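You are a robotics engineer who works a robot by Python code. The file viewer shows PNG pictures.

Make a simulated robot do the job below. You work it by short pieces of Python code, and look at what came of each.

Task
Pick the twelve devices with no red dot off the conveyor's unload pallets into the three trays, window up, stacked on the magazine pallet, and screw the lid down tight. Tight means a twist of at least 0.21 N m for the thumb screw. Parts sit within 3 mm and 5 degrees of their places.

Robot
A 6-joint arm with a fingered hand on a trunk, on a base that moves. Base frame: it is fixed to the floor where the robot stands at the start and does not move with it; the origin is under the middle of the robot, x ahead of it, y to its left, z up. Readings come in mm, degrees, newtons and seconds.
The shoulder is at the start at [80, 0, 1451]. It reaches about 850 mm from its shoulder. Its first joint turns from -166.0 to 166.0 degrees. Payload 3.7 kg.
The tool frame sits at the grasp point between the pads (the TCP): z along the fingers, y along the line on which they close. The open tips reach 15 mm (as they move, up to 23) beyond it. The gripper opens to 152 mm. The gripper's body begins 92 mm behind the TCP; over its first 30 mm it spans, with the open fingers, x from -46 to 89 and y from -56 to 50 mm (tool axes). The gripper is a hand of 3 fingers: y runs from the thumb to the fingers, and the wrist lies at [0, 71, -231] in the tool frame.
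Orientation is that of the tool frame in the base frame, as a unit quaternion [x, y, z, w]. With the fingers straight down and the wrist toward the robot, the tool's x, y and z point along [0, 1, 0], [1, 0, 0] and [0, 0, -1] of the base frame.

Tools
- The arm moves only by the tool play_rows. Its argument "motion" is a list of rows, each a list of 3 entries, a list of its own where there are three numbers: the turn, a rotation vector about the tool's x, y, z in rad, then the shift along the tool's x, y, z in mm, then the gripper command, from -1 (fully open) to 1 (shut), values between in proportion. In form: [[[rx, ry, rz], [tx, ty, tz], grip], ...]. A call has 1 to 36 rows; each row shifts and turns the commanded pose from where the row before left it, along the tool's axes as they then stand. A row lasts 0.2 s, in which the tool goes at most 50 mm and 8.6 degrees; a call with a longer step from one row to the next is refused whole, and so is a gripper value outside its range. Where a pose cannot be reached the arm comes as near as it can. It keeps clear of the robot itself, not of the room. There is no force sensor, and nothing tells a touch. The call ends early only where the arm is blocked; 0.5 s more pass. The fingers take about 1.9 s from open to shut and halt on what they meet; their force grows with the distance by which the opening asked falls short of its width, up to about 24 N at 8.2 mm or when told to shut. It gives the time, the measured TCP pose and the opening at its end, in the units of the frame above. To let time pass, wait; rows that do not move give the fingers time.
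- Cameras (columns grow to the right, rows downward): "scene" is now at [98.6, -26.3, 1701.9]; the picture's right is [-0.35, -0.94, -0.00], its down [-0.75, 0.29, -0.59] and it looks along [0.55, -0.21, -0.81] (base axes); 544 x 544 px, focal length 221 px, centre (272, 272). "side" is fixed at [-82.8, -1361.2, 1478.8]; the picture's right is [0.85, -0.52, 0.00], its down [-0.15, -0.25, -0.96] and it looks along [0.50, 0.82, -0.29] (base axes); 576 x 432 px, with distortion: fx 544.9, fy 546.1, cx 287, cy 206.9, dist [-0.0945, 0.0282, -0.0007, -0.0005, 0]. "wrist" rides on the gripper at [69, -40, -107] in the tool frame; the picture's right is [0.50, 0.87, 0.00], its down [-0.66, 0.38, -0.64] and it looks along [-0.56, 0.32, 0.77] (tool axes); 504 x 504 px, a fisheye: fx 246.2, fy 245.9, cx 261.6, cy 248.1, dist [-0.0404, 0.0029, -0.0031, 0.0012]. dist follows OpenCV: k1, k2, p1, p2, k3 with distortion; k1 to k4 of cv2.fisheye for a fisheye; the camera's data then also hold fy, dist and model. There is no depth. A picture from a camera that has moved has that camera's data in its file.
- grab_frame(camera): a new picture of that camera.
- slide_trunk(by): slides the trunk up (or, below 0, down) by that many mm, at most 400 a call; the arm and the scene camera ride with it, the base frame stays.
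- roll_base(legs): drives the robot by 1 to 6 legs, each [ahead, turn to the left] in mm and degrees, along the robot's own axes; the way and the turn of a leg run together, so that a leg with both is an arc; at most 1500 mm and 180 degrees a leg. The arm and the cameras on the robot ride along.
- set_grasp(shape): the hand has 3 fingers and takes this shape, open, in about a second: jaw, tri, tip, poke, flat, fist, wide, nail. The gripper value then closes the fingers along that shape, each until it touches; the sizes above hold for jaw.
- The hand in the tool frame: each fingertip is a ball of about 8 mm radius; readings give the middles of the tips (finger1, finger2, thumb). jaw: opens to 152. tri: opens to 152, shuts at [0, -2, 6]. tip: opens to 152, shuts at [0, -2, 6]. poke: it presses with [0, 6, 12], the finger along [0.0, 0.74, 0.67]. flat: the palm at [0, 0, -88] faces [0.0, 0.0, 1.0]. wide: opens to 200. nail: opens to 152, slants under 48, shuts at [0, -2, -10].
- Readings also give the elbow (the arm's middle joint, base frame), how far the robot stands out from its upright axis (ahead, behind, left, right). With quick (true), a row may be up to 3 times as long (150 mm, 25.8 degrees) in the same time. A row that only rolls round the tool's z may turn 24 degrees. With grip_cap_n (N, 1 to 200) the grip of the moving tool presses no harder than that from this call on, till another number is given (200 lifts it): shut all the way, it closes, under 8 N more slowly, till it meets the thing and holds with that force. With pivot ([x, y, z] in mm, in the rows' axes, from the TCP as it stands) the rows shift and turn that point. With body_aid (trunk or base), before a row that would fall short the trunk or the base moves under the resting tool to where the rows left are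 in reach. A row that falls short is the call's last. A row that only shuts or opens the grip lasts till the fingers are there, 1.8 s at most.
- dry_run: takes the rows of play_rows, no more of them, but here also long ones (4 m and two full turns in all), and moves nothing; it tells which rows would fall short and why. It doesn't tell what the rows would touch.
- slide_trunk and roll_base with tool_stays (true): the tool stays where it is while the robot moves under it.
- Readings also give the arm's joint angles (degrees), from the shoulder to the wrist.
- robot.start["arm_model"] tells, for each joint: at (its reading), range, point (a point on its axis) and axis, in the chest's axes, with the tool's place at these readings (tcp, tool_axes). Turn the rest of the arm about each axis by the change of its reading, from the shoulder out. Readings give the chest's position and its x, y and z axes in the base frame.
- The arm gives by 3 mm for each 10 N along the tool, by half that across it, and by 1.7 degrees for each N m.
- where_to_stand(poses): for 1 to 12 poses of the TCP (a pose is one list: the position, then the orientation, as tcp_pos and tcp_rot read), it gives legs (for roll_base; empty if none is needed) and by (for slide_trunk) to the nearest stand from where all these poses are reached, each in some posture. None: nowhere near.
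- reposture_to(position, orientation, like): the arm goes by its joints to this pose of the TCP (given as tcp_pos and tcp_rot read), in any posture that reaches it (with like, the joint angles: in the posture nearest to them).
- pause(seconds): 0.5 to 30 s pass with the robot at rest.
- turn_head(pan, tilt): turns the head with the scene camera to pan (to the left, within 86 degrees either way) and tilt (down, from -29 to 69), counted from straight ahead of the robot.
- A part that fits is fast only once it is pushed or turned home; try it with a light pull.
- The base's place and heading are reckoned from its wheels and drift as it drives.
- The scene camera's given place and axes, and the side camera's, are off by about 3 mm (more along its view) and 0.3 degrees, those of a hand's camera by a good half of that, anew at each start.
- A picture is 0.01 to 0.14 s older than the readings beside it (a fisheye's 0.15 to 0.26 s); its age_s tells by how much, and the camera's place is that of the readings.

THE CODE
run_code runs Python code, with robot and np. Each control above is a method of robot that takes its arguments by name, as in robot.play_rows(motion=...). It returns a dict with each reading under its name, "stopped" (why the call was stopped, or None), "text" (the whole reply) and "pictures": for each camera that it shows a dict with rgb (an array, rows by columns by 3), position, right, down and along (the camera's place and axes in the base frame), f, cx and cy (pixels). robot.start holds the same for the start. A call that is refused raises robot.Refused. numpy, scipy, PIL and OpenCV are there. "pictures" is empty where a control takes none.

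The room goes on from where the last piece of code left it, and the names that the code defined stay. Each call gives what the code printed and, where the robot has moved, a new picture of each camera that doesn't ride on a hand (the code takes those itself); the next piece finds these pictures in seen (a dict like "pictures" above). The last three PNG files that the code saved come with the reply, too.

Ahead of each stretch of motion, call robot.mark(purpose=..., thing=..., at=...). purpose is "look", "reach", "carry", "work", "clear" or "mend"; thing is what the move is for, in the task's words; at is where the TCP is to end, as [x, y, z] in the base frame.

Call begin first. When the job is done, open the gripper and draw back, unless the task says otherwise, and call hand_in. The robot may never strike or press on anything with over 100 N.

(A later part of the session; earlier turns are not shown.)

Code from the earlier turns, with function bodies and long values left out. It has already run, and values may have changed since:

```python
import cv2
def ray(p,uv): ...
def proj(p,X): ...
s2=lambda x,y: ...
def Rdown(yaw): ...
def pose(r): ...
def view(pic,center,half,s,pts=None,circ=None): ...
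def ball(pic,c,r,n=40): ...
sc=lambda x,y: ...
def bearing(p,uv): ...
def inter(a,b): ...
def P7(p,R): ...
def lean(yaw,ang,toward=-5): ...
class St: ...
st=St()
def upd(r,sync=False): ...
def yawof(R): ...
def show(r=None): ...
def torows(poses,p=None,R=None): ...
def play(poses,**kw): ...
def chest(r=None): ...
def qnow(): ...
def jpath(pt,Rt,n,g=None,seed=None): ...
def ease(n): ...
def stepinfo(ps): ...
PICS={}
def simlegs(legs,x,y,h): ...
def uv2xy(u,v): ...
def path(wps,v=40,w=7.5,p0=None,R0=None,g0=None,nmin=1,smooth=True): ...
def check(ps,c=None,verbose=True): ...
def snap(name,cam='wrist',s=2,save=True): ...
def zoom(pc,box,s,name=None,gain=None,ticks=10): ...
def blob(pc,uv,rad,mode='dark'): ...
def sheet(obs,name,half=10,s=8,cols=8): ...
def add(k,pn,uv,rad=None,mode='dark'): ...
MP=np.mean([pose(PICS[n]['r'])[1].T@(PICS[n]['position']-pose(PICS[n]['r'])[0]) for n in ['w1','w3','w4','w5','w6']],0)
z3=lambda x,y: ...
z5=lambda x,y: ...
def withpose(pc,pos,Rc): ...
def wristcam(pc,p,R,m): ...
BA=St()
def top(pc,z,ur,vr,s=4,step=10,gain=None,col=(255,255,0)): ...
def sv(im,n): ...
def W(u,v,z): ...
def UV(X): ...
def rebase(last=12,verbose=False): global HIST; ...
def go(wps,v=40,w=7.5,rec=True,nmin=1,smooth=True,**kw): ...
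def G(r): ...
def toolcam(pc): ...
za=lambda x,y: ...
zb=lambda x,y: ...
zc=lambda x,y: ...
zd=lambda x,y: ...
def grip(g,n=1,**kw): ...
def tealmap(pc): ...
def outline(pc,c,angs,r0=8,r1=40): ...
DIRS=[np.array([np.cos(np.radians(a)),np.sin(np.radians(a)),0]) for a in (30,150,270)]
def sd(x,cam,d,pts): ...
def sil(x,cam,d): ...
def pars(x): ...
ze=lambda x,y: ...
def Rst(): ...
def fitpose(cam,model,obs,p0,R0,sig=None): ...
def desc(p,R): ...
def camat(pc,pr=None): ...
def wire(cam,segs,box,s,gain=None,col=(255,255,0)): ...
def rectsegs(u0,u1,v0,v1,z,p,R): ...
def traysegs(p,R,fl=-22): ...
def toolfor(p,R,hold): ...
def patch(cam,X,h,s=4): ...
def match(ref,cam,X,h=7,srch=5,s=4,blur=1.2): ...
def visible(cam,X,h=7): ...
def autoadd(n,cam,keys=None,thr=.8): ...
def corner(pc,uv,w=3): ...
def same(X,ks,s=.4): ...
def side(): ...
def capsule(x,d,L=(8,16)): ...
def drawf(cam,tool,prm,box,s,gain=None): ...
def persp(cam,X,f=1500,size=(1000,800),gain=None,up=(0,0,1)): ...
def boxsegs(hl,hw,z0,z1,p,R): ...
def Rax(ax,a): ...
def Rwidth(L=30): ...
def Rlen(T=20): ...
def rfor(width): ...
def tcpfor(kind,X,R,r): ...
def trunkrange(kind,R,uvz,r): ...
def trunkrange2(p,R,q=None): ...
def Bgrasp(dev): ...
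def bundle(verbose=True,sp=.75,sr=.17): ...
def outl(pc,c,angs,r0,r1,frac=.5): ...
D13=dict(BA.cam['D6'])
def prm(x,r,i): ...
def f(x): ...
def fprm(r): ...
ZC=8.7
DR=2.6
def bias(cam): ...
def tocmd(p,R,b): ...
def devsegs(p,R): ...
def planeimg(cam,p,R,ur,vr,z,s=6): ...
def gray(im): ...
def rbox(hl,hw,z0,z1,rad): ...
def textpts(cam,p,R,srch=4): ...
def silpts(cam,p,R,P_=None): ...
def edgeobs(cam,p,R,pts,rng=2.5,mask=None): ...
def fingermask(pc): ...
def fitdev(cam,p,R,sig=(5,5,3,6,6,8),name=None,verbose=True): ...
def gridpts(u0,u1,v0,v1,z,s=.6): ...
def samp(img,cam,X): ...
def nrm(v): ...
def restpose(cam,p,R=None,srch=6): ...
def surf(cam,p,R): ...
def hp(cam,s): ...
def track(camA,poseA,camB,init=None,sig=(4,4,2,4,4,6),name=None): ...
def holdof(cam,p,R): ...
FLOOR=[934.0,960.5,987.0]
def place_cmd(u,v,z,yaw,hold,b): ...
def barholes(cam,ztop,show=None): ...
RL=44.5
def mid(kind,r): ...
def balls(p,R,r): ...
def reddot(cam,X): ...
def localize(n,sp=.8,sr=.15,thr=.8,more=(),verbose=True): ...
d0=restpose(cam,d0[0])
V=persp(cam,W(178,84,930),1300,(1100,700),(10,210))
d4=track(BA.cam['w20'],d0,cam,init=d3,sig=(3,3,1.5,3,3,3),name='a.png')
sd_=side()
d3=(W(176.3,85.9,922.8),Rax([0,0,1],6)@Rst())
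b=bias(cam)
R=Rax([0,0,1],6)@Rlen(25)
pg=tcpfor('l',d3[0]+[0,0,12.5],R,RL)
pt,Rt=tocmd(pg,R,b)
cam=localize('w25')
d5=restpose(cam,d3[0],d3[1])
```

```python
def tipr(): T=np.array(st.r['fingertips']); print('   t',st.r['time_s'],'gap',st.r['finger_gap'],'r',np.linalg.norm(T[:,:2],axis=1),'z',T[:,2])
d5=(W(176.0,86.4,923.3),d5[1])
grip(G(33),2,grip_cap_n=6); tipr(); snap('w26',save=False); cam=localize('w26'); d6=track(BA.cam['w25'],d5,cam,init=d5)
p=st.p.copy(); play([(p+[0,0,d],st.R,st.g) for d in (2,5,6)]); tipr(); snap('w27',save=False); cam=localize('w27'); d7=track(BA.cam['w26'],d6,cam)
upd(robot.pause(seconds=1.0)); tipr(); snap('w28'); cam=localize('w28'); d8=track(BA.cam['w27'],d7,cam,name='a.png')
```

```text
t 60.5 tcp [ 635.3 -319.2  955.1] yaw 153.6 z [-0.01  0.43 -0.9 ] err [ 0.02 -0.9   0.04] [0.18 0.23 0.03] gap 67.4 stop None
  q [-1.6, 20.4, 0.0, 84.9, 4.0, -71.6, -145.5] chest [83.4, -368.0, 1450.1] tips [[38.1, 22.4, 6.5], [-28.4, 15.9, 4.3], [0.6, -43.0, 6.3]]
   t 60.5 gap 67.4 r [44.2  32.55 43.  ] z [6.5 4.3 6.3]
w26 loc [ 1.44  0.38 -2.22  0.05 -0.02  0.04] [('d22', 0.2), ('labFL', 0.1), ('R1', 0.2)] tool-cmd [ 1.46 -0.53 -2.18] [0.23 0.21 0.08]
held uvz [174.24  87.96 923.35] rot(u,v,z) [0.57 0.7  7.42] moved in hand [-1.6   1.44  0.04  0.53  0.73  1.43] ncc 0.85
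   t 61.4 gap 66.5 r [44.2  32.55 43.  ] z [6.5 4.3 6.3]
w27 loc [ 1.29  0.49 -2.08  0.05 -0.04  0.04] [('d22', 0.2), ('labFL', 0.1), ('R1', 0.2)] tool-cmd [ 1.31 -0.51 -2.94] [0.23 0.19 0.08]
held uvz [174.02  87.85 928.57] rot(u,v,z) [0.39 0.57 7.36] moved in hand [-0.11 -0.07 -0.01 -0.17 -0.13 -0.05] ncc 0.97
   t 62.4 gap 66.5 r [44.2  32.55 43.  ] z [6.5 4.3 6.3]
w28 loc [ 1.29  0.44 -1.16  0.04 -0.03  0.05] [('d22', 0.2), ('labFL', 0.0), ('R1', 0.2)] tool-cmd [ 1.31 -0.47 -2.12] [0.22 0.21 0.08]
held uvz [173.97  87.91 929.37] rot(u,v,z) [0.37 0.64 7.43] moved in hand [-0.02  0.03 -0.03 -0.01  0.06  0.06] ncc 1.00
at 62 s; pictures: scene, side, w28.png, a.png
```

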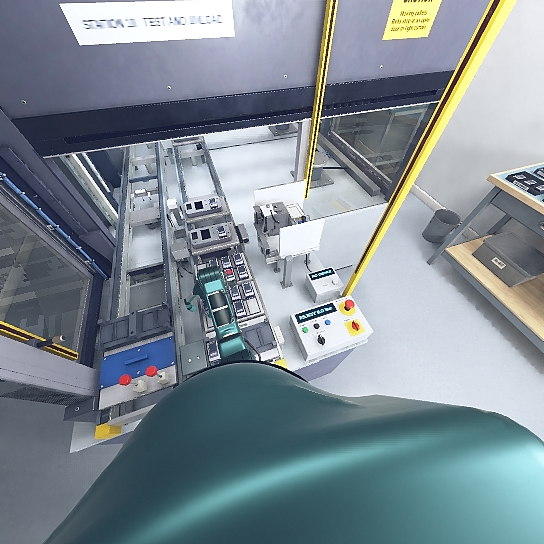

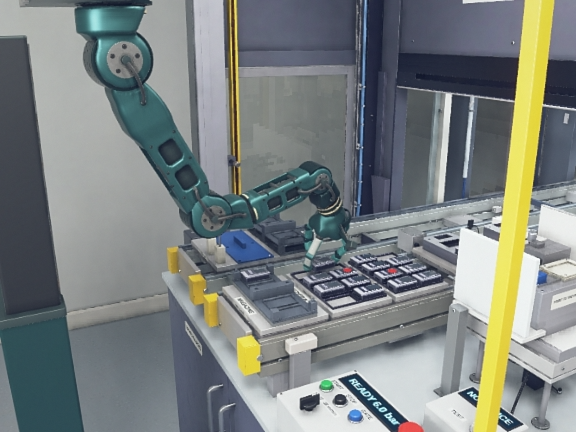

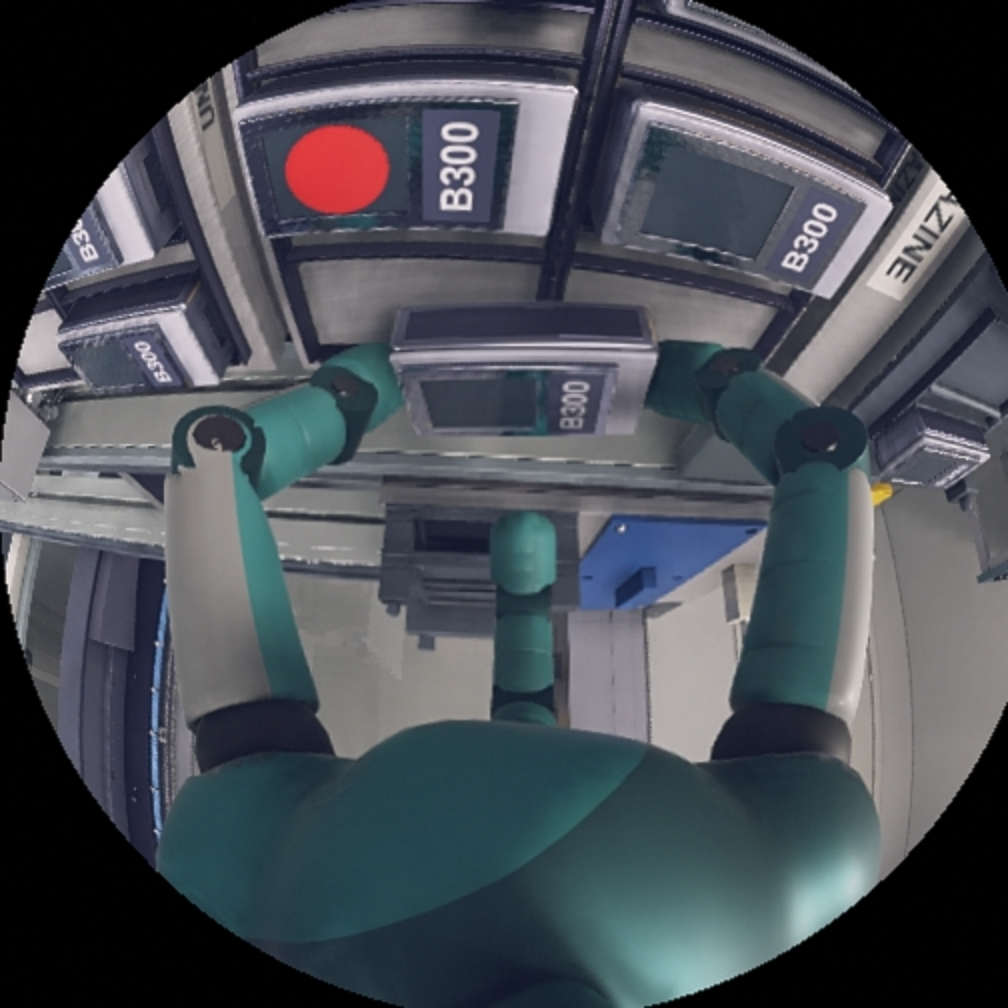

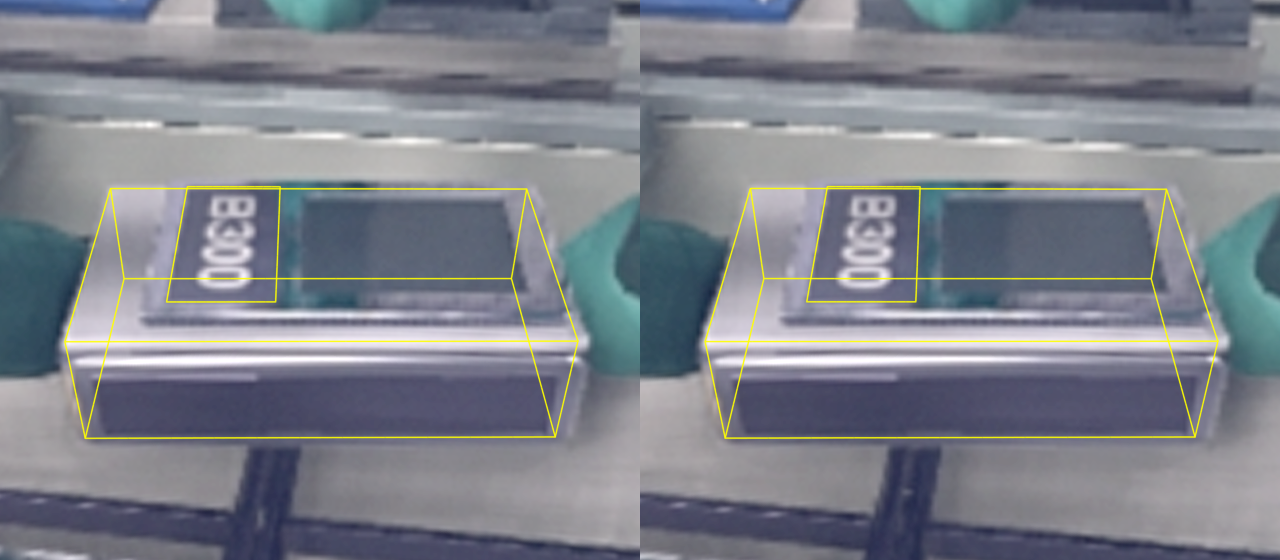

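```python
TRAY=St(); TRAY.c=np.array([-.6,0.]); TRAY.top=955.5
def trayobs(cam):
    out=[]
    for k,v in barholes(cam,TRAY.top).items():
        out.append((k,W(TRAY.c[0]+(38.1 if k=='TF' else -38.1),TRAY.c[1],TRAY.top),proj(cam,W(v[0],v[1],TRAY.top))[0]))
    return out
def settle(ps,n=1): return ps+[ps[-1]]*n
def go(wps,v=40,w=7.5,hold=1,nmin=1,smooth=True,**kw):
    ps=settle(path(wps,v,w,nmin=nmin,smooth=smooth),hold); e,Q,EL=check(ps)
    if e>.5: raise Exception('out of reach')
    r=play(ps,**kw); show(); return r
hold=holdof(cam,*d8); b=(np.array([1.,.5,-.5]),bias(cam)[1])
pt,Rt=place_cmd(-.6,44,FLOOR[0]+8,0,hold,b)
robot.mark(purpose='carry',thing='device',at=(pt-[0,0,6]).tolist())
go([(st.p+[-3,-3,16],None,None),(pt+Rst()@[85,4,13],Rt,None),(pt+Rst()@[8,0,7],Rt,None),(pt,Rt,None)],v=[12,30,30,8]); tipr(); snap('w29')
cam=localize('w29',more=[trayobs]); print(barholes(cam,TRAY.top)); d9=track(BA.cam['w28'],d8,cam,name='a.png')
sv(top(cam,934,(-70,70),(-40,130),6,gain=(20,180)),'b.png')
```

```text
rows 11 maxerr 0.0 qmin [  -2.   -9.    0.   88.    2.  -85. -145.] qmax [   4.   20.    0.  127.    4.  -74. -143.] lowest elbow [ 172. -374. 1107.]
t 64.9 tcp [ 458.8 -347.5  973.4] yaw 146.1 z [ 0.06  0.42 -0.91] err [-0.58 -0.14  1.42] [ 0.15  0.07 -0.03] gap 66.5 stop None
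  q [4.6, -9.4, 0.0, 126.3, 2.8, -82.5, -143.7] chest [83.1, -367.9, 1450.1] tips [[38.1, 22.4, 6.5], [-28.4, 15.9, 4.3], [0.6, -43.0, 6.3]]
   t 64.9 gap 66.5 r [44.2  32.55 43.  ] z [6.5 4.3 6.3]
w29 loc [ 1.21  0.31 -1.78  0.04  0.37 -0.27] [('labFR', 0.4), ('labFR2', 0.5), ('TF', 1.4), ('TN', 0.3)] tool-cmd [ 0.63  0.17 -0.36] [ 0.18  0.44 -0.3 ]
{'TF': array([37.27, -0.67,  0.96]), 'TN': array([-38.77,   0.17,   0.96])}
held uvz [ -1.23  43.69 942.11] rot(u,v,z) [ 0.67  0.47 -0.19] moved in hand [-0.02 -0.09 -0.05  0.74  0.24  0.19] ncc 0.81
at 65 s; pictures: scene, side, w29.png, a.png, b.png
```

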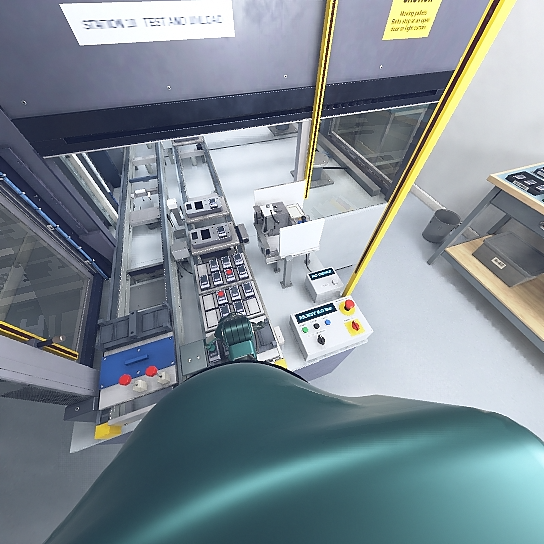

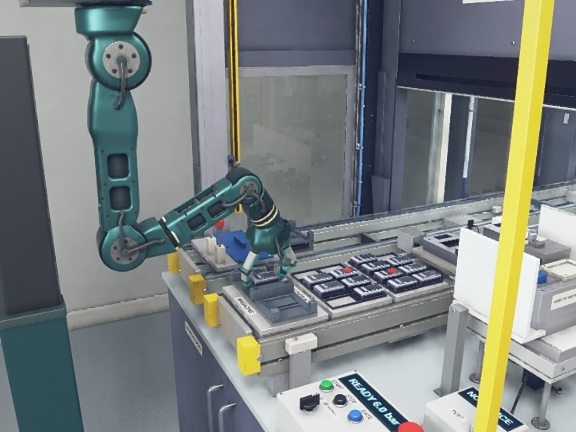

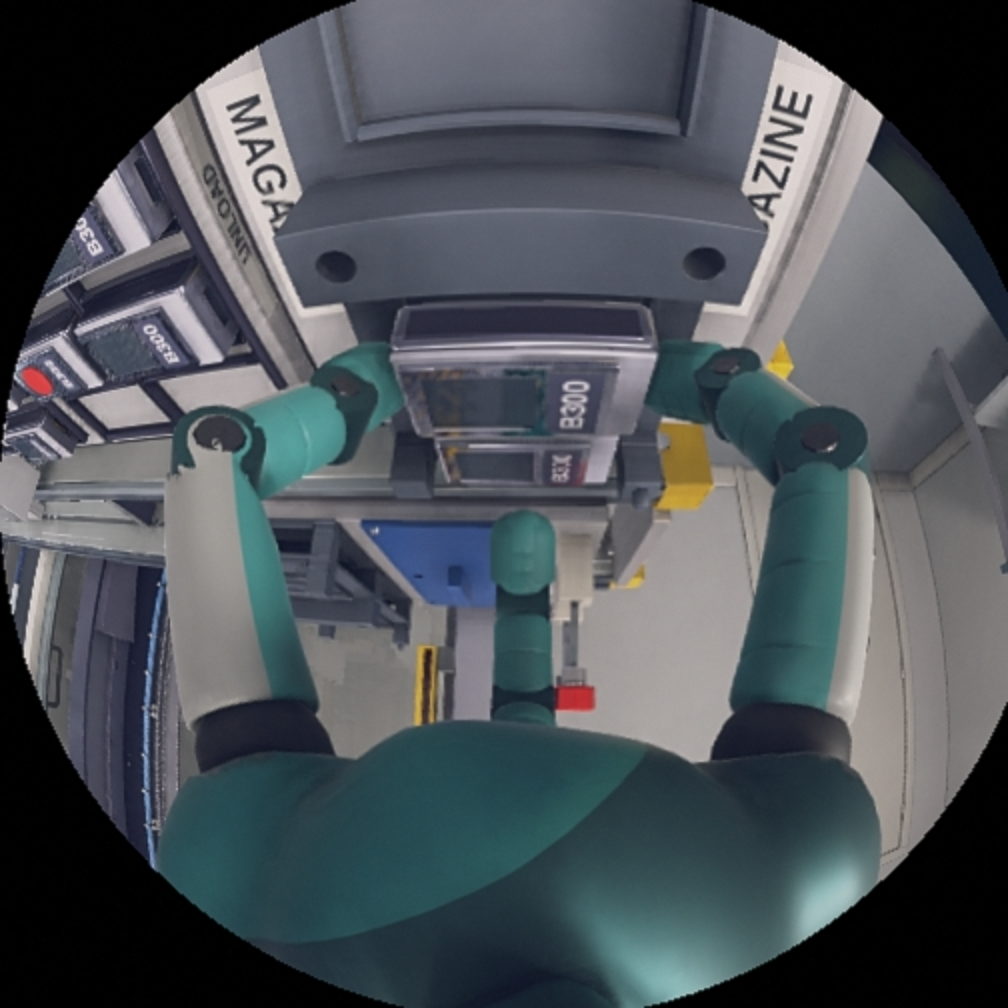

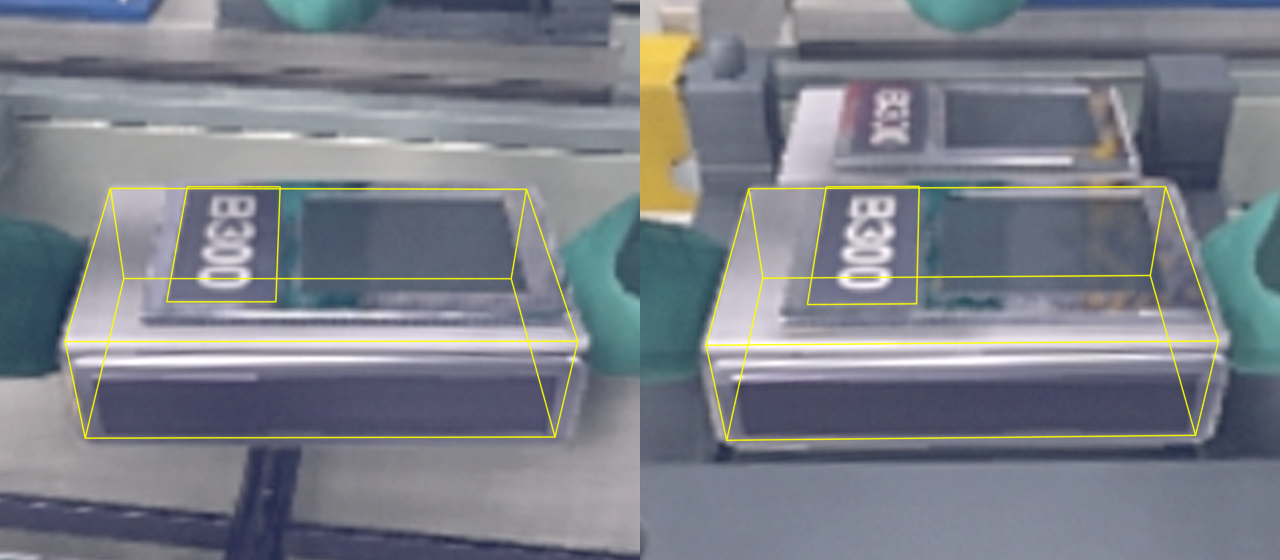

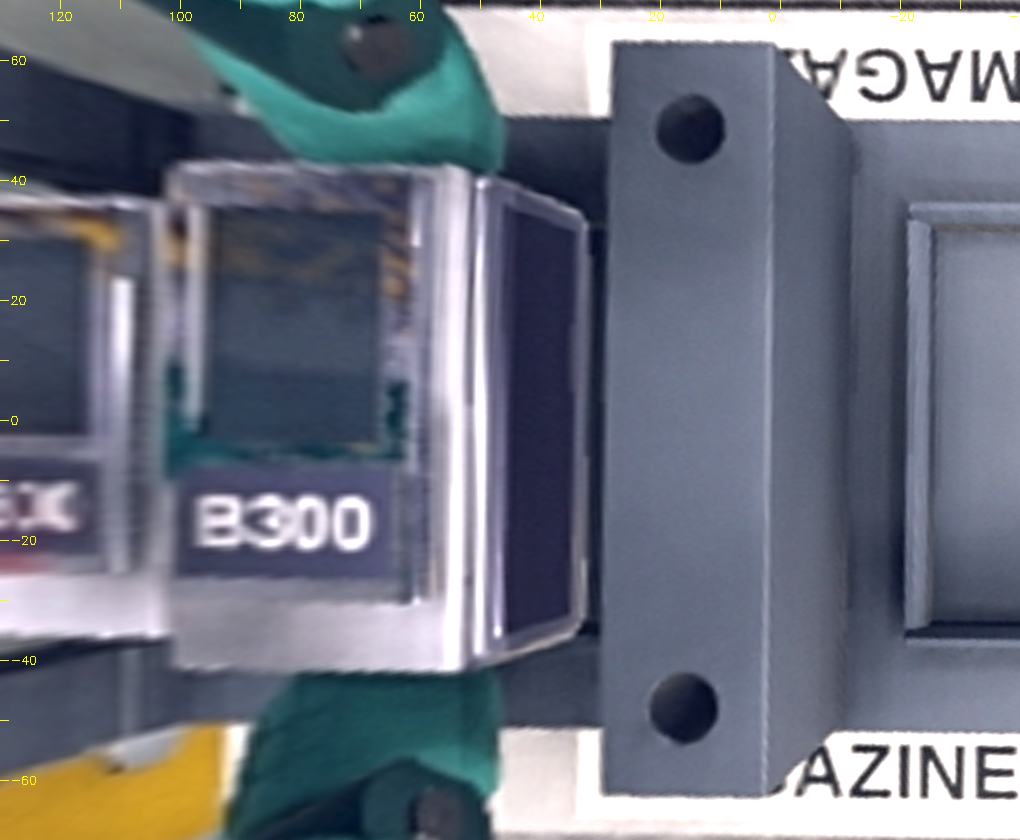

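```python
hold=holdof(cam,*d9); b=bias(cam)
pt,Rt=place_cmd(-1.0,44.2,935.2,-.4,hold,b)
play([(pt+[0,0,d],Rt,st.g) for d in (5,2.5,.8,0,0)]); show(); snap('w30',save=False); cam=localize('w30',more=[trayobs]); d10=track(BA.cam['w29'],d9,cam)
robot.mark(purpose='clear',thing='device',at=(st.p+[0,0,30]).tolist())
grip(G(48.5),2); tipr(); snap('w31'); cam=localize('w31',more=[trayobs]); d11=track(BA.cam['w30'],d10,cam,name='a.png'); restpose(cam,W(-1,44,934)); restpose(cam,W(-1,96,934));
```

```text
t 66.0 tcp [ 460.  -345.9  963.7] yaw 146.0 z [ 0.06  0.41 -0.91] err [ 0.5   0.61 -1.2 ] [0.27 0.32 0.19] gap 66.5 stop None
  q [3.6, -9.7, 0.0, 125.1, 1.8, -80.6, -143.2] chest [81.9, -367.5, 1451.3] tips [[38.1, 22.4, 6.5], [-28.4, 15.9, 4.3], [0.6, -43.0, 6.3]]
w30 loc [ 0.95  0.05  0.81 -0.03  0.22 -0.09] [('labFR', 0.9), ('labFR2', 0.8), ('d22', 0.4), ('TF', 1.2), ('TN', 0.2)] tool-cmd [ 1.45  0.67 -0.39] [0.25 0.54 0.1 ]
held uvz [ -0.18  44.85 935.09] rot(u,v,z) [-0.64  0.32 -0.11] moved in hand [ 0.04  0.22 -0.06 -0.7   0.22 -0.11] ncc 0.86
t 67.4 tcp [ 460.1 -346.3  965.1] yaw 146.0 z [ 0.06  0.41 -0.91] err [0.6  0.21 0.2 ] [0.27 0.32 0.19] gap 81.3 stop None
  q [3.6, -9.8, 0.0, 125.0, 1.8, -80.4, -143.2] chest [81.9, -367.6, 1451.2] tips [[43.4, 25.6, 5.8], [-41.6, 23.5, 5.9], [-0.3, -49.5, 6.1]]
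   t 67.4 gap 81.3 r [50.39 47.78 49.5 ] z [5.8 5.9 6.1]
w31 loc [ 1.1   0.17 -1.68  0.03  0.32 -0.27] [('labFR', 0.4), ('labFR2', 0.5), ('TF', 1.7), ('TN', 0.2)] tool-cmd [ 1.71  0.39 -1.48] [ 0.3   0.64 -0.09]
held uvz [ -0.33  43.74 933.07] rot(u,v,z) [-7.59  0.56  1.1 ] moved in hand [-0.31  0.71 -1.04 -6.99  0.15  1.42] ncc 0.85
rest uvz [  0.06  44.26 934.  ] rot(u,v,z) [0.   0.   0.82] ncc 0.70 seen 1.00
rest uvz [  0.05  92.22 934.  ] rot(u,v,z) [ 0.    0.   -1.08] ncc 0.84 seen 1.00
at 67 s; pictures: scene, side, w31.png, a.png
```

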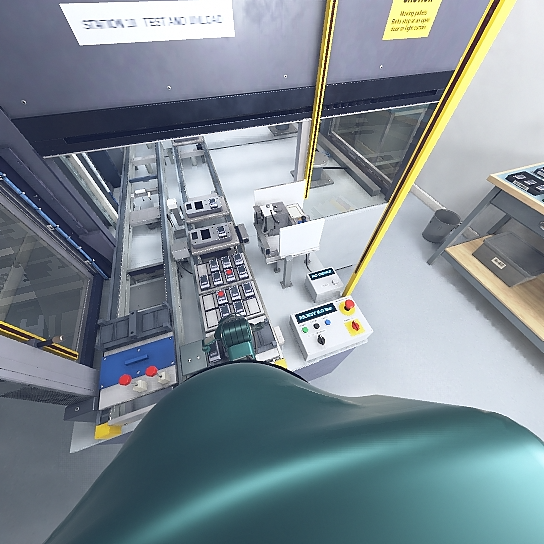

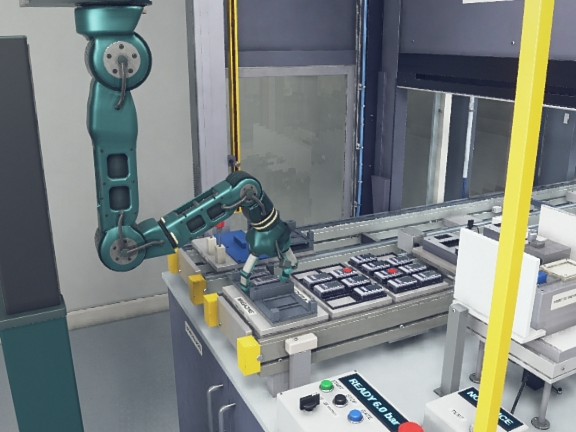

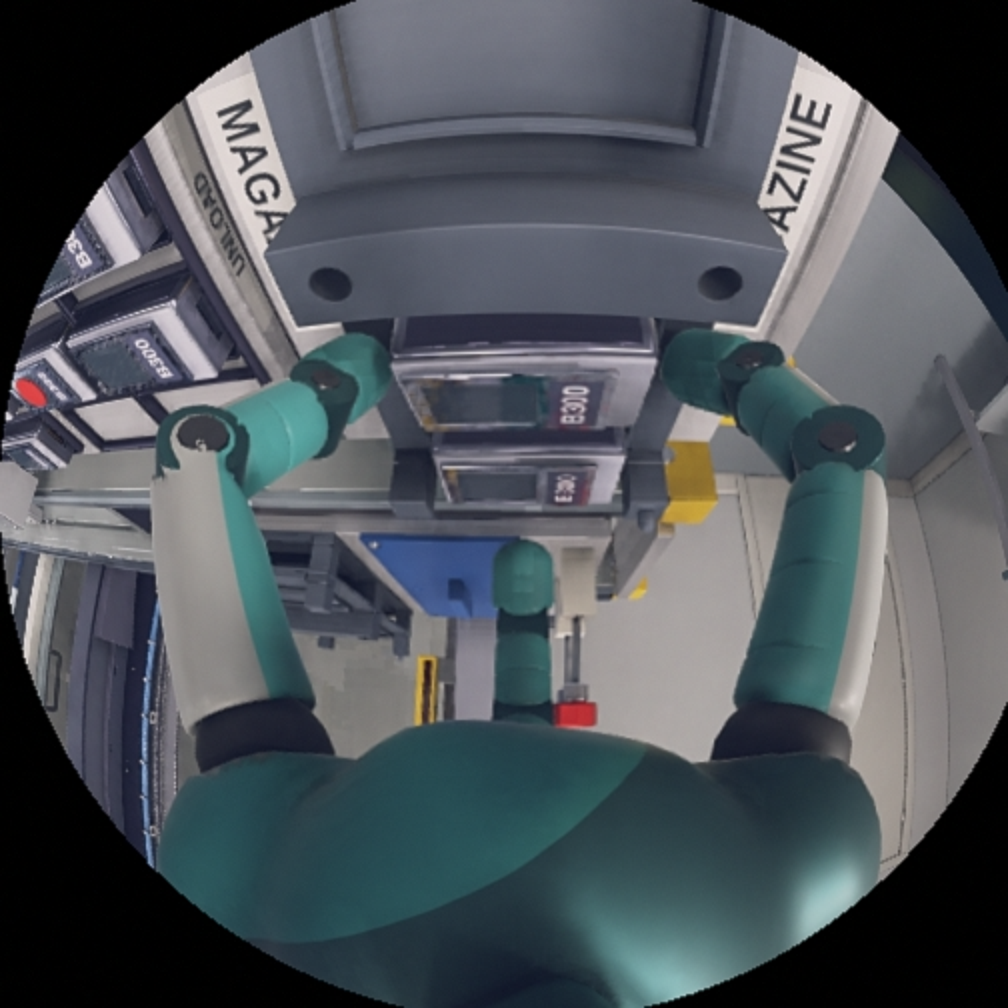

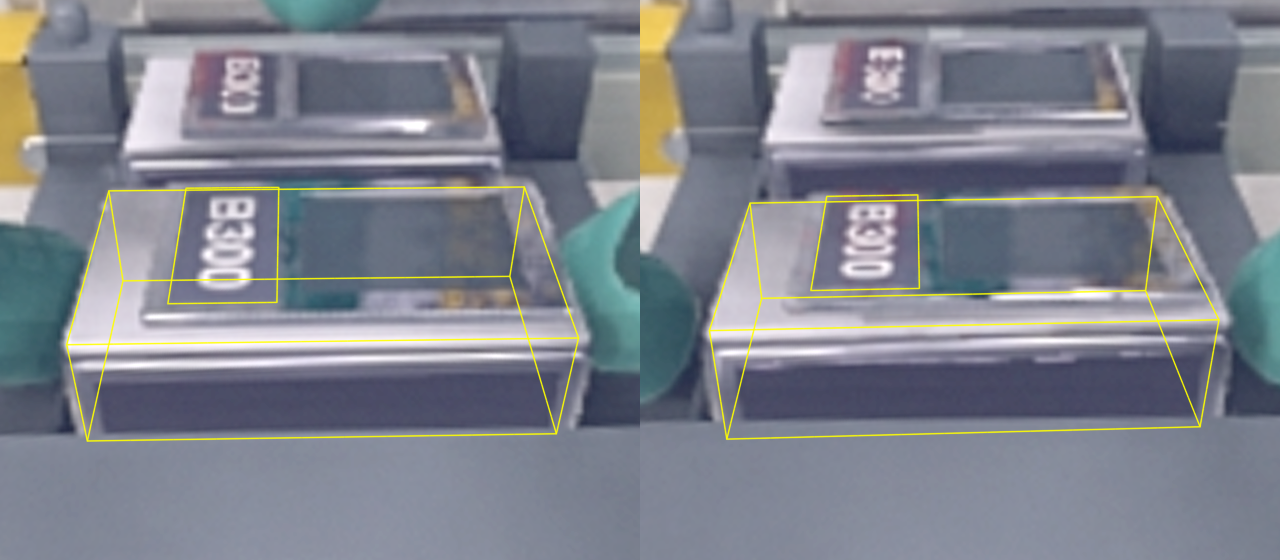

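```python
sd_=side()
flat=(W(-.3,44,934),Rst()); out=(W(-.6,96,934),Rst())
sv(np.vstack([zoom(sd_,(228,255,308,310),13),wire(sd_,devsegs(*flat)+devsegs(*out),(228,255,308,310),13)]),'a.png')
V=persp(cam,W(0,55,948),1300,(1000,620),(10,210))
S=devsegs(*flat)+devsegs(*out)+rectsegs(-50.7,50.7,-10.5,10.5,0,W(-.6,0,955.5),Rst())
sv(np.vstack([V['rgb'],wire(V,S,(0,0,1000,620),1)]),'b.png')
```

```text
at 67 s; pictures: a.png, b.png
```

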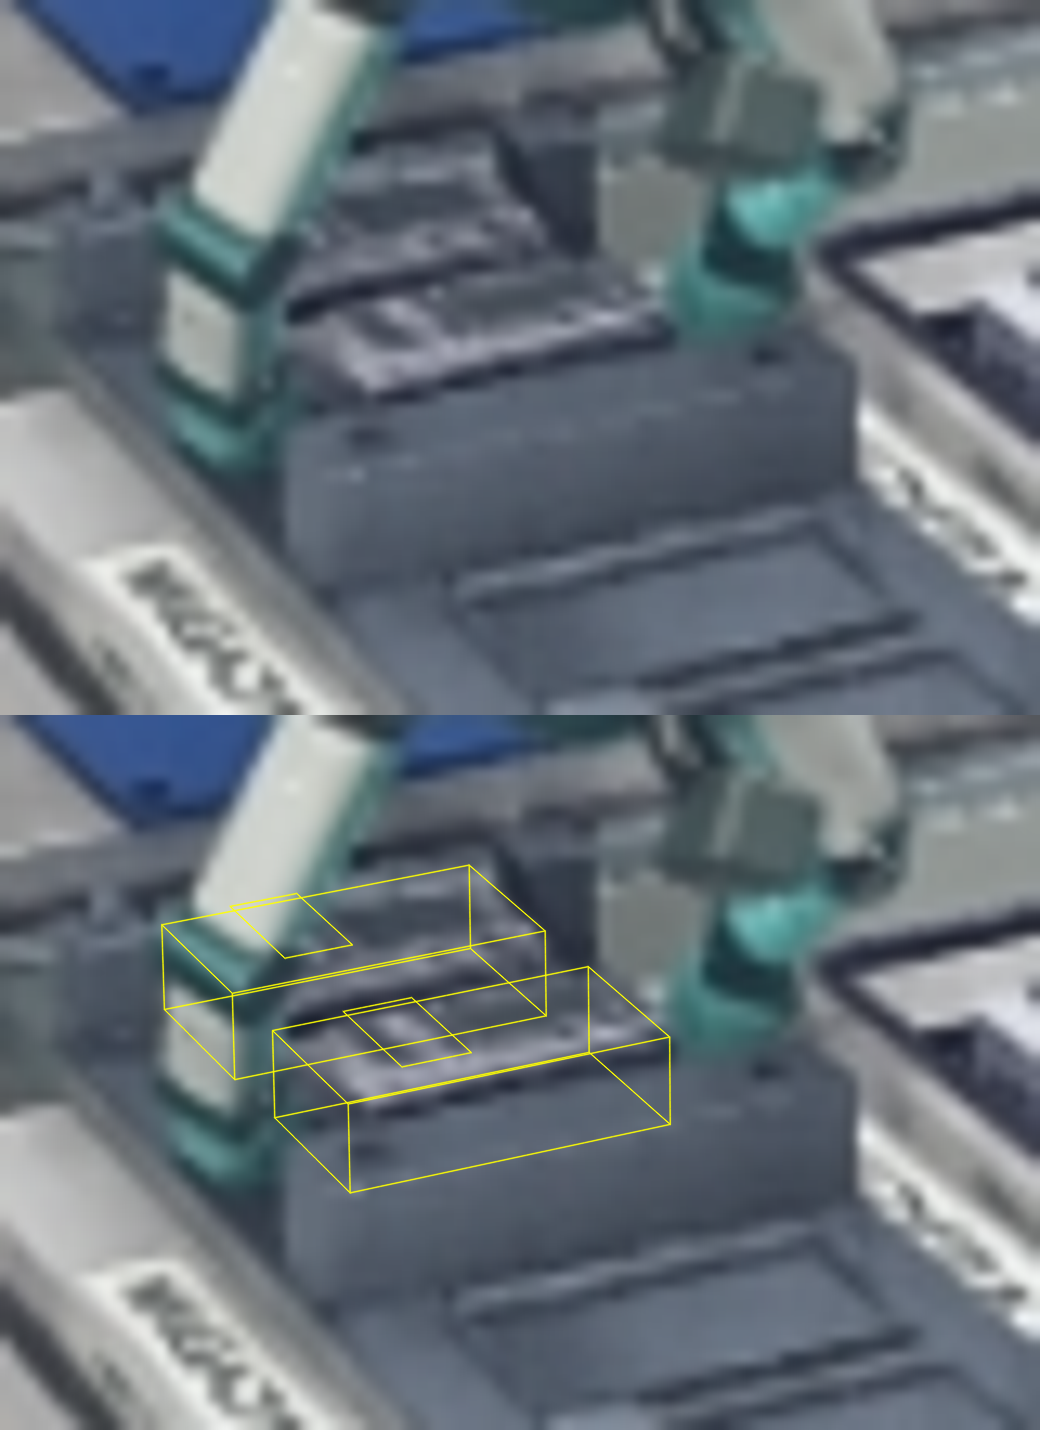

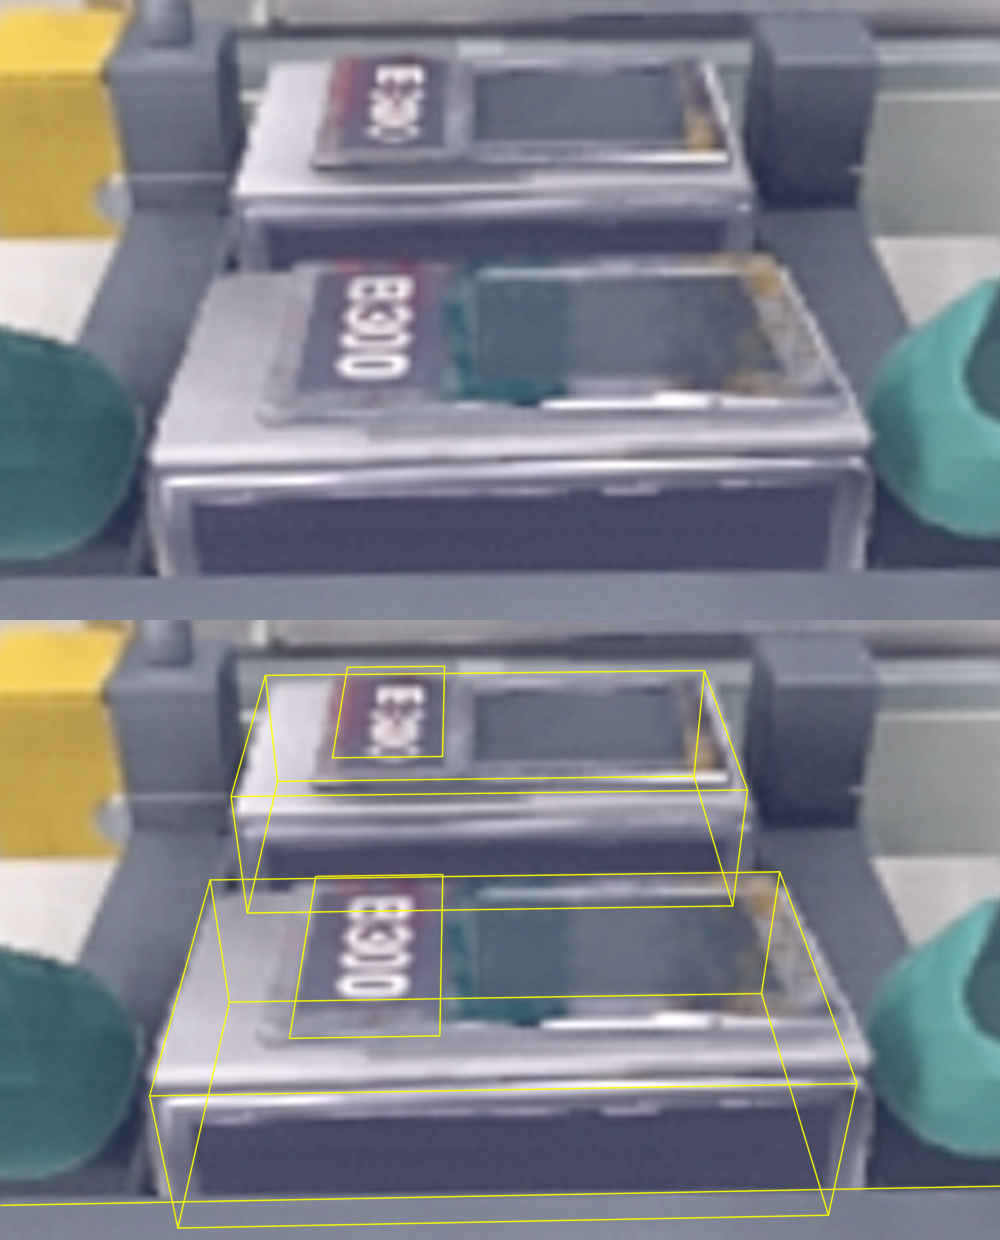

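```python
ims=[]
for n in ['w18','w23','w28','w29','w31']:
    ims.append(top(BA.cam[n],953.5,(-55,55),(60,125),3.6,gain=(20,220)))
sv(np.hstack(ims),'a.png')
ims=[]
for n in ['w12','w17','w29','w31']:
    ims.append(top(BA.cam[n],934,(-58,58),(-70,-5),5,gain=(30,170)))
sv(np.hstack(ims),'b.png')
for n in ['w12','w17','w18','w23','w28','w29','w31']: print(n,UV(BA.cam[n]['position']))
V=persp(BA.cam['w31'],W(25,-30,935),2500,(1100,800),(30,170),up=(0,1,0)); sv(V['rgb'],'c.png')
```

```text
Traceback (most recent call last):
  File "code63", line 8, in <module>
    ims.append(top(BA.cam[n],934,(-58,58),(-70,-5),5,gain=(30,170)))
                   ~~~~~~^^^
KeyError: 'w12'
at 67 s; pictures: a.png
```

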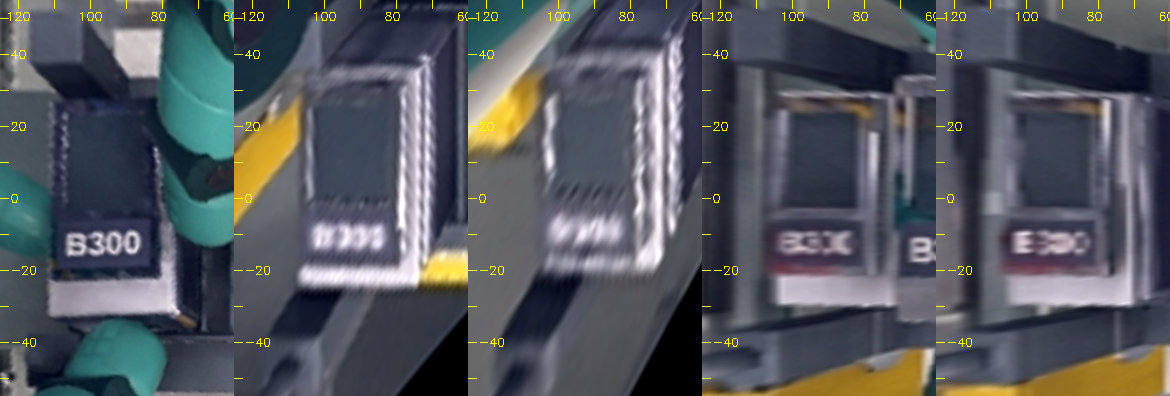

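```python
FLOOR=[932.4,959.2,986.0]
robot.mark(purpose='mend',thing='device',at=(st.p+Rst()@[0,3,0]).tolist())
grip(G(36),1,grip_cap_n=4); tipr()
p=st.p.copy(); play([(p+Rst()@[0,d,0],st.R,st.g) for d in (1.5,3,3)])
grip(G(48.5),1); tipr(); snap('w32',save=False); cam=localize('w32',more=[trayobs])
flat=restpose(cam,W(-.3,44,932.4)); out=restpose(cam,W(-.6,96,932.4))
V=persp(cam,W(0,55,948),1300,(1000,620),(10,210))
S=devsegs(*flat)+devsegs(*out)+rectsegs(-50.7,50.7,-10.5,10.5,0,W(-.6,0,955.5),Rst())
sv(np.vstack([V['rgb'],wire(V,S,(0,0,1000,620),1)]),'b.png')
```

```text
t 68.3 tcp [ 459.9 -346.3  965.1] yaw 146.1 z [ 0.06  0.41 -0.91] err [0.4  0.21 0.2 ] [0.18 0.24 0.32] gap 69.2 stop None
  q [3.6, -9.8, 0.0, 125.0, 1.8, -80.4, -143.2] chest [81.9, -367.7, 1451.2] tips [[38.8, 21.4, 7.3], [-33.4, 18.8, 6.5], [0.7, -44.0, 6.3]]
   t 68.3 gap 69.2 r [44.31 38.33 44.01] z [7.3 6.5 6.3]
t 70.2 tcp [ 460.1 -344.3  966. ] yaw 146.0 z [ 0.06  0.41 -0.91] err [ 0.34 -0.77  1.1 ] [0.27 0.32 0.19] gap 80.2 stop None
  q [3.0, -9.9, 0.0, 125.2, 1.4, -80.6, -142.6] chest [82.0, -367.6, 1451.2] tips [[41.8, 23.6, 5.9], [-41.1, 24.1, 6.1], [-0.3, -49.5, 6.4]]
   t 70.2 gap 80.2 r [48.   47.64 49.5 ] z [5.9 6.1 6.4]
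w32 loc [ 0.36  0.86 -1.45  0.03  0.22 -0.07] [('labFR', 0.6), ('labFR2', 0.6), ('d22', 0.3), ('TF', 1.3), ('TN', 0.3)] tool-cmd [ 0.69  0.09 -0.35] [0.3  0.54 0.12]
rest uvz [ -0.52  45.05 932.4 ] rot(u,v,z) [ 0.    0.   -0.22] ncc 0.94 seen 1.00
rest uvz [ -0.33  95.32 932.4 ] rot(u,v,z) [ 0.    0.   -0.36] ncc 0.84 seen 1.00
at 70 s; pictures: scene, side, b.png
```

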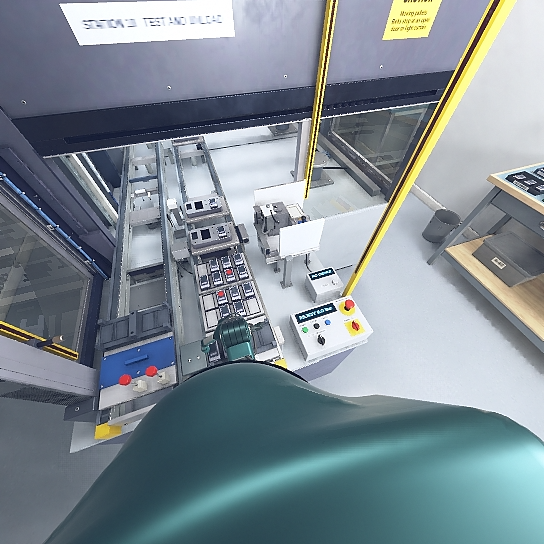

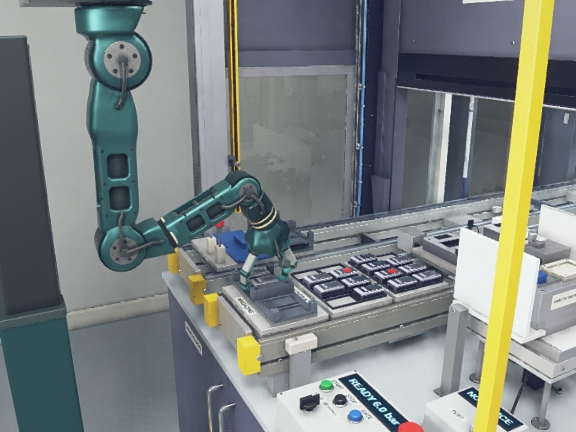

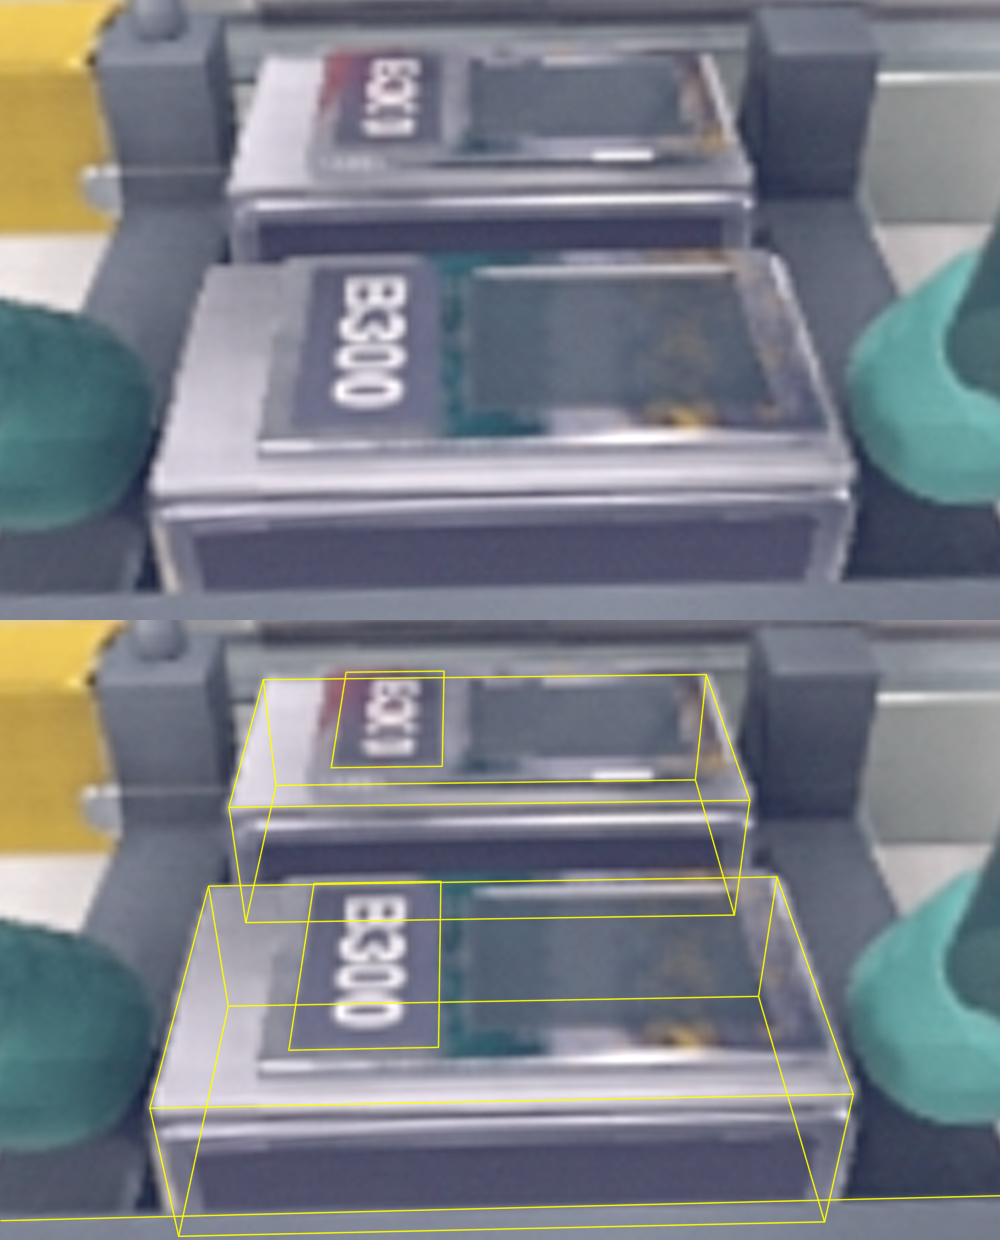

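```python
tc_=toolcam(PICS['w13'])
def onfinger(uv,i,off):
    d=DIRS[i]; t=np.cross([0,0,1.],d); t=t*np.sign(t@tc_['position']); r_=ray(tc_,uv)[0]; s=(off-tc_['position']@t)/(r_@t); X=tc_['position']+s*r_; return np.array([X@d,X[2]])
for nm,uv,i,off in [('f knuckle',s2(787,440),0,12),('f distal',s2(688,378),0,10.5),('t knuckle',s2(247,437),2,12),('t distal',s2(375,398),2,10.5)]: print(nm,onfinger(uv,i,off))
for nm,uv,i,off in [('f knuckle49',s2(829,436),0,12),('f distal49',s2(742,358),0,10.5),('t knuckle49',s2(203,434),2,12),('t distal49',s2(328,377),2,10.5)]: print(nm,onfinger(uv,i,off))
def fingerpts(p,R,r):
    out=[]
    for i,d in enumerate(DIRS):
        a=(r[i]-32.3)/16.4; C=np.array([r[i]+DR,ZC])
        J=[onfinger(s2(688,378),0,10.5)*(1-a)+a*onfinger(s2(742,358),0,10.5),onfinger(s2(787,440),0,12)*(1-a)+a*onfinger(s2(829,436),0,12)] if i<2 else [onfinger(s2(375,398),2,10.5)*(1-a)+a*onfinger(s2(328,377),2,10.5),onfinger(s2(247,437),2,12)*(1-a)+a*onfinger(s2(203,434),2,12)]
        ch=[C,J[0],J[1],np.array([38,-88.])]; rad=[10.2,11,13.5,13]
        for k in range(3):
            for s in np.linspace(0,1,9): q=ch[k]*(1-s)+ch[k+1]*s; out.append(np.r_[p+R@(d*q[0]+[0,0,q[1]]),rad[k]*(1-s)+rad[k+1]*s,i,k+s])
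    out.append(np.r_[p+R@MP,28,3,0]); out.append(np.r_[p+R@[0,0,-115],52,4,0])
    return np.array(out)
F=fingerpts(*BA.cam['w13']['tool'],[32.3]*3)
im=zoom(D13,(270,215,350,295),12).copy()
for f_ in F[:-2:2]:
    u=(proj(D13,f_[:3])[0]+.5-[270,215])*12; cv2.circle(im,(int(u[0]),int(u[1])),int(f_[3]*545/np.linalg.norm(f_[:3]-D13['position'])*12),(255,255,0),1)
sv(im,'a.png')
COLS=[81,27,-27,-81]; ROWS=[132.2,205.8,301.6,375.2]
PRESENT={(i,j) for i in range(4) for j in range(4)}-{(0,3),(3,0),(0,0),(1,0)}
def boxes(skip=(),level=0,pockets=()):
    B={}
    for (i,j) in PRESENT-set(skip): B[f'd{i}{j}']=([ROWS[i]-31.3,COLS[j]-17.1,918.7],[ROWS[i]+31.3,COLS[j]+17.1,936]); B[f'win{i}{j}']=([ROWS[i]-21.3,COLS[j]-14.3,918.7],[ROWS[i]+29.4,COLS[j]+14.3,938.6])
    fl=FLOOR[level]; B['bar']=([-50,-10.7,fl],[50,10.7,fl+23.1])
    for a in(1,-1):
        for c in(1,-1):
            B[f'post{a}{c}']=(np.minimum([a*36.7,c*101,fl],[a*50.7,c*115.4,fl+23.1]),np.maximum([a*36.7,c*101,fl],[a*50.7,c*115.4,fl+23.1]))
        B[f'pin{a}']=([a*44-3,-a*108.3-3,fl],[a*44+3,-a*108.3+3,fl+30])
    for v in pockets: B[f'in{v}']=([-31.3,v-17.1,fl],[31.3,v+17.1,fl+19.9])
    return B
def clear(p,R,r,B,n=5):
    F=fingerpts(p,R,r); X=UV(F[:,:3]); out=[]
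    for k,(lo,hi) in B.items():
        d=np.linalg.norm(np.maximum(0,np.maximum(np.array(lo)-X,X-np.array(hi))),axis=1)-F[:,3]; i=d.argmin(); out.append((round(float(d[i]),1),k,int(F[i,4]),round(float(F[i,5]),1)))
    return sorted(out)[:n]
RW=28.5
for L in (25,30,35):
    R=Rwidth(L); pg=tcpfor('w',W(375.2,27,931.5),R,RW); print(L,clear(pg,R,[31.5]*3,boxes([(3,1)])),trunkrange2(pg,R))
    pg=tcpfor('w',W(0,-96,945.2),R,RW); print('  place',clear(pg,R,[32]*3,boxes()),clear(pg,R,[20,28.5,28.5],boxes(),2),trunkrange2(pg,R))
```

```text
f knuckle [ 58.57 -45.3 ]
f distal [ 48.97 -11.37]
t knuckle [ 60.51 -45.82]
t distal [ 43.07 -16.07]
f knuckle49 [ 65.5  -48.71]
f distal49 [ 62.48 -12.83]
t knuckle49 [ 67.67 -49.69]
t distal49 [ 54.79 -16.04]
25 [(-6.9, 'd20', 0, 1.1), (-6.7, 'win20', 0, 1.1), (-1.3, 'd21', 2, 0.9), (1.1, 'win21', 2, 1.0), (3.3, 'd22', 2, 1.2)] ((1160, [-8, 77, 0, 30, -35, -107, -54], 1118), (1240, [-8, 74, 0, 18, -34, -96, -46], 1181))
  place [(-7.2, 'post-1-1', 2, 0.9), (11.9, 'post1-1', 1, 0.1), (14.5, 'bar', 0, 1.5), (16.9, 'pin1', 1, 0.4), (77.8, 'd02', 1, 0.0)] [(-8.7, 'post-1-1', 2, 1.0), (13.5, 'post1-1', 1, 0.1)] ((1400, [9, -9, 0, 132, -36, -112, -77], 1057), (1480, [9, -13, 0, 118, -33, -97, -66], 1139))
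30 [(-10.1, 'win20', 0, 1.2), (-9.2, 'd20', 0, 1.1), (-2.8, 'd21', 2, 1.0), (0.3, 'win21', 2, 1.0), (0.7, 'd22', 2, 1.2)] ((1160, [-8, 69, 0, 47, -37, -110, -56], 1069), (1320, [-8, 64, 0, 22, -35, -86, -39], 1204))
  place [(-7.4, 'post-1-1', 2, 0.9), (12.8, 'post1-1', 1, 0.0), (13.0, 'bar', 0, 1.6), (18.2, 'pin1', 1, 0.2), (79.2, 'd02', 1, 0.0)] [(-8.9, 'post-1-1', 2, 1.0), (14.5, 'post1-1', 1, 0.1)] ((1370, [10, -10, 0, 139, -35, -112, -78], 1027), (1480, [10, -16, 0, 119, -32, -90, -63], 1142))
35 [(-11.8, 'win20', 0, 1.4), (-11.6, 'd20', 0, 1.2), (-3.4, 'd21', 2, 1.0), (-2.0, 'd22', 2, 1.4), (-1.8, 'win22', 2, 1.6)] ((1160, [-8, 63, 0, 58, -38, -110, -57], 1038), (1360, [-8, 58, 0, 26, -36, -80, -34], 1207))
  place [(-7.4, 'post-1-1', 2, 0.9), (11.8, 'bar', 0, 1.8), (13.9, 'post1-1', 1, 0.0), (19.3, 'pin1', 1, 0.1), (80.8, 'd02', 1, 0.0)] [(-8.9, 'post-1-1', 2, 1.0), (15.4, 'post1-1', 1, 0.0)] ((1340, [10, -11, 0, 145, -34, -113, -78], 998), (1480, [10, -20, 0, 119, -32, -83, -59], 1146))
at 70 s; pictures: a.png
```

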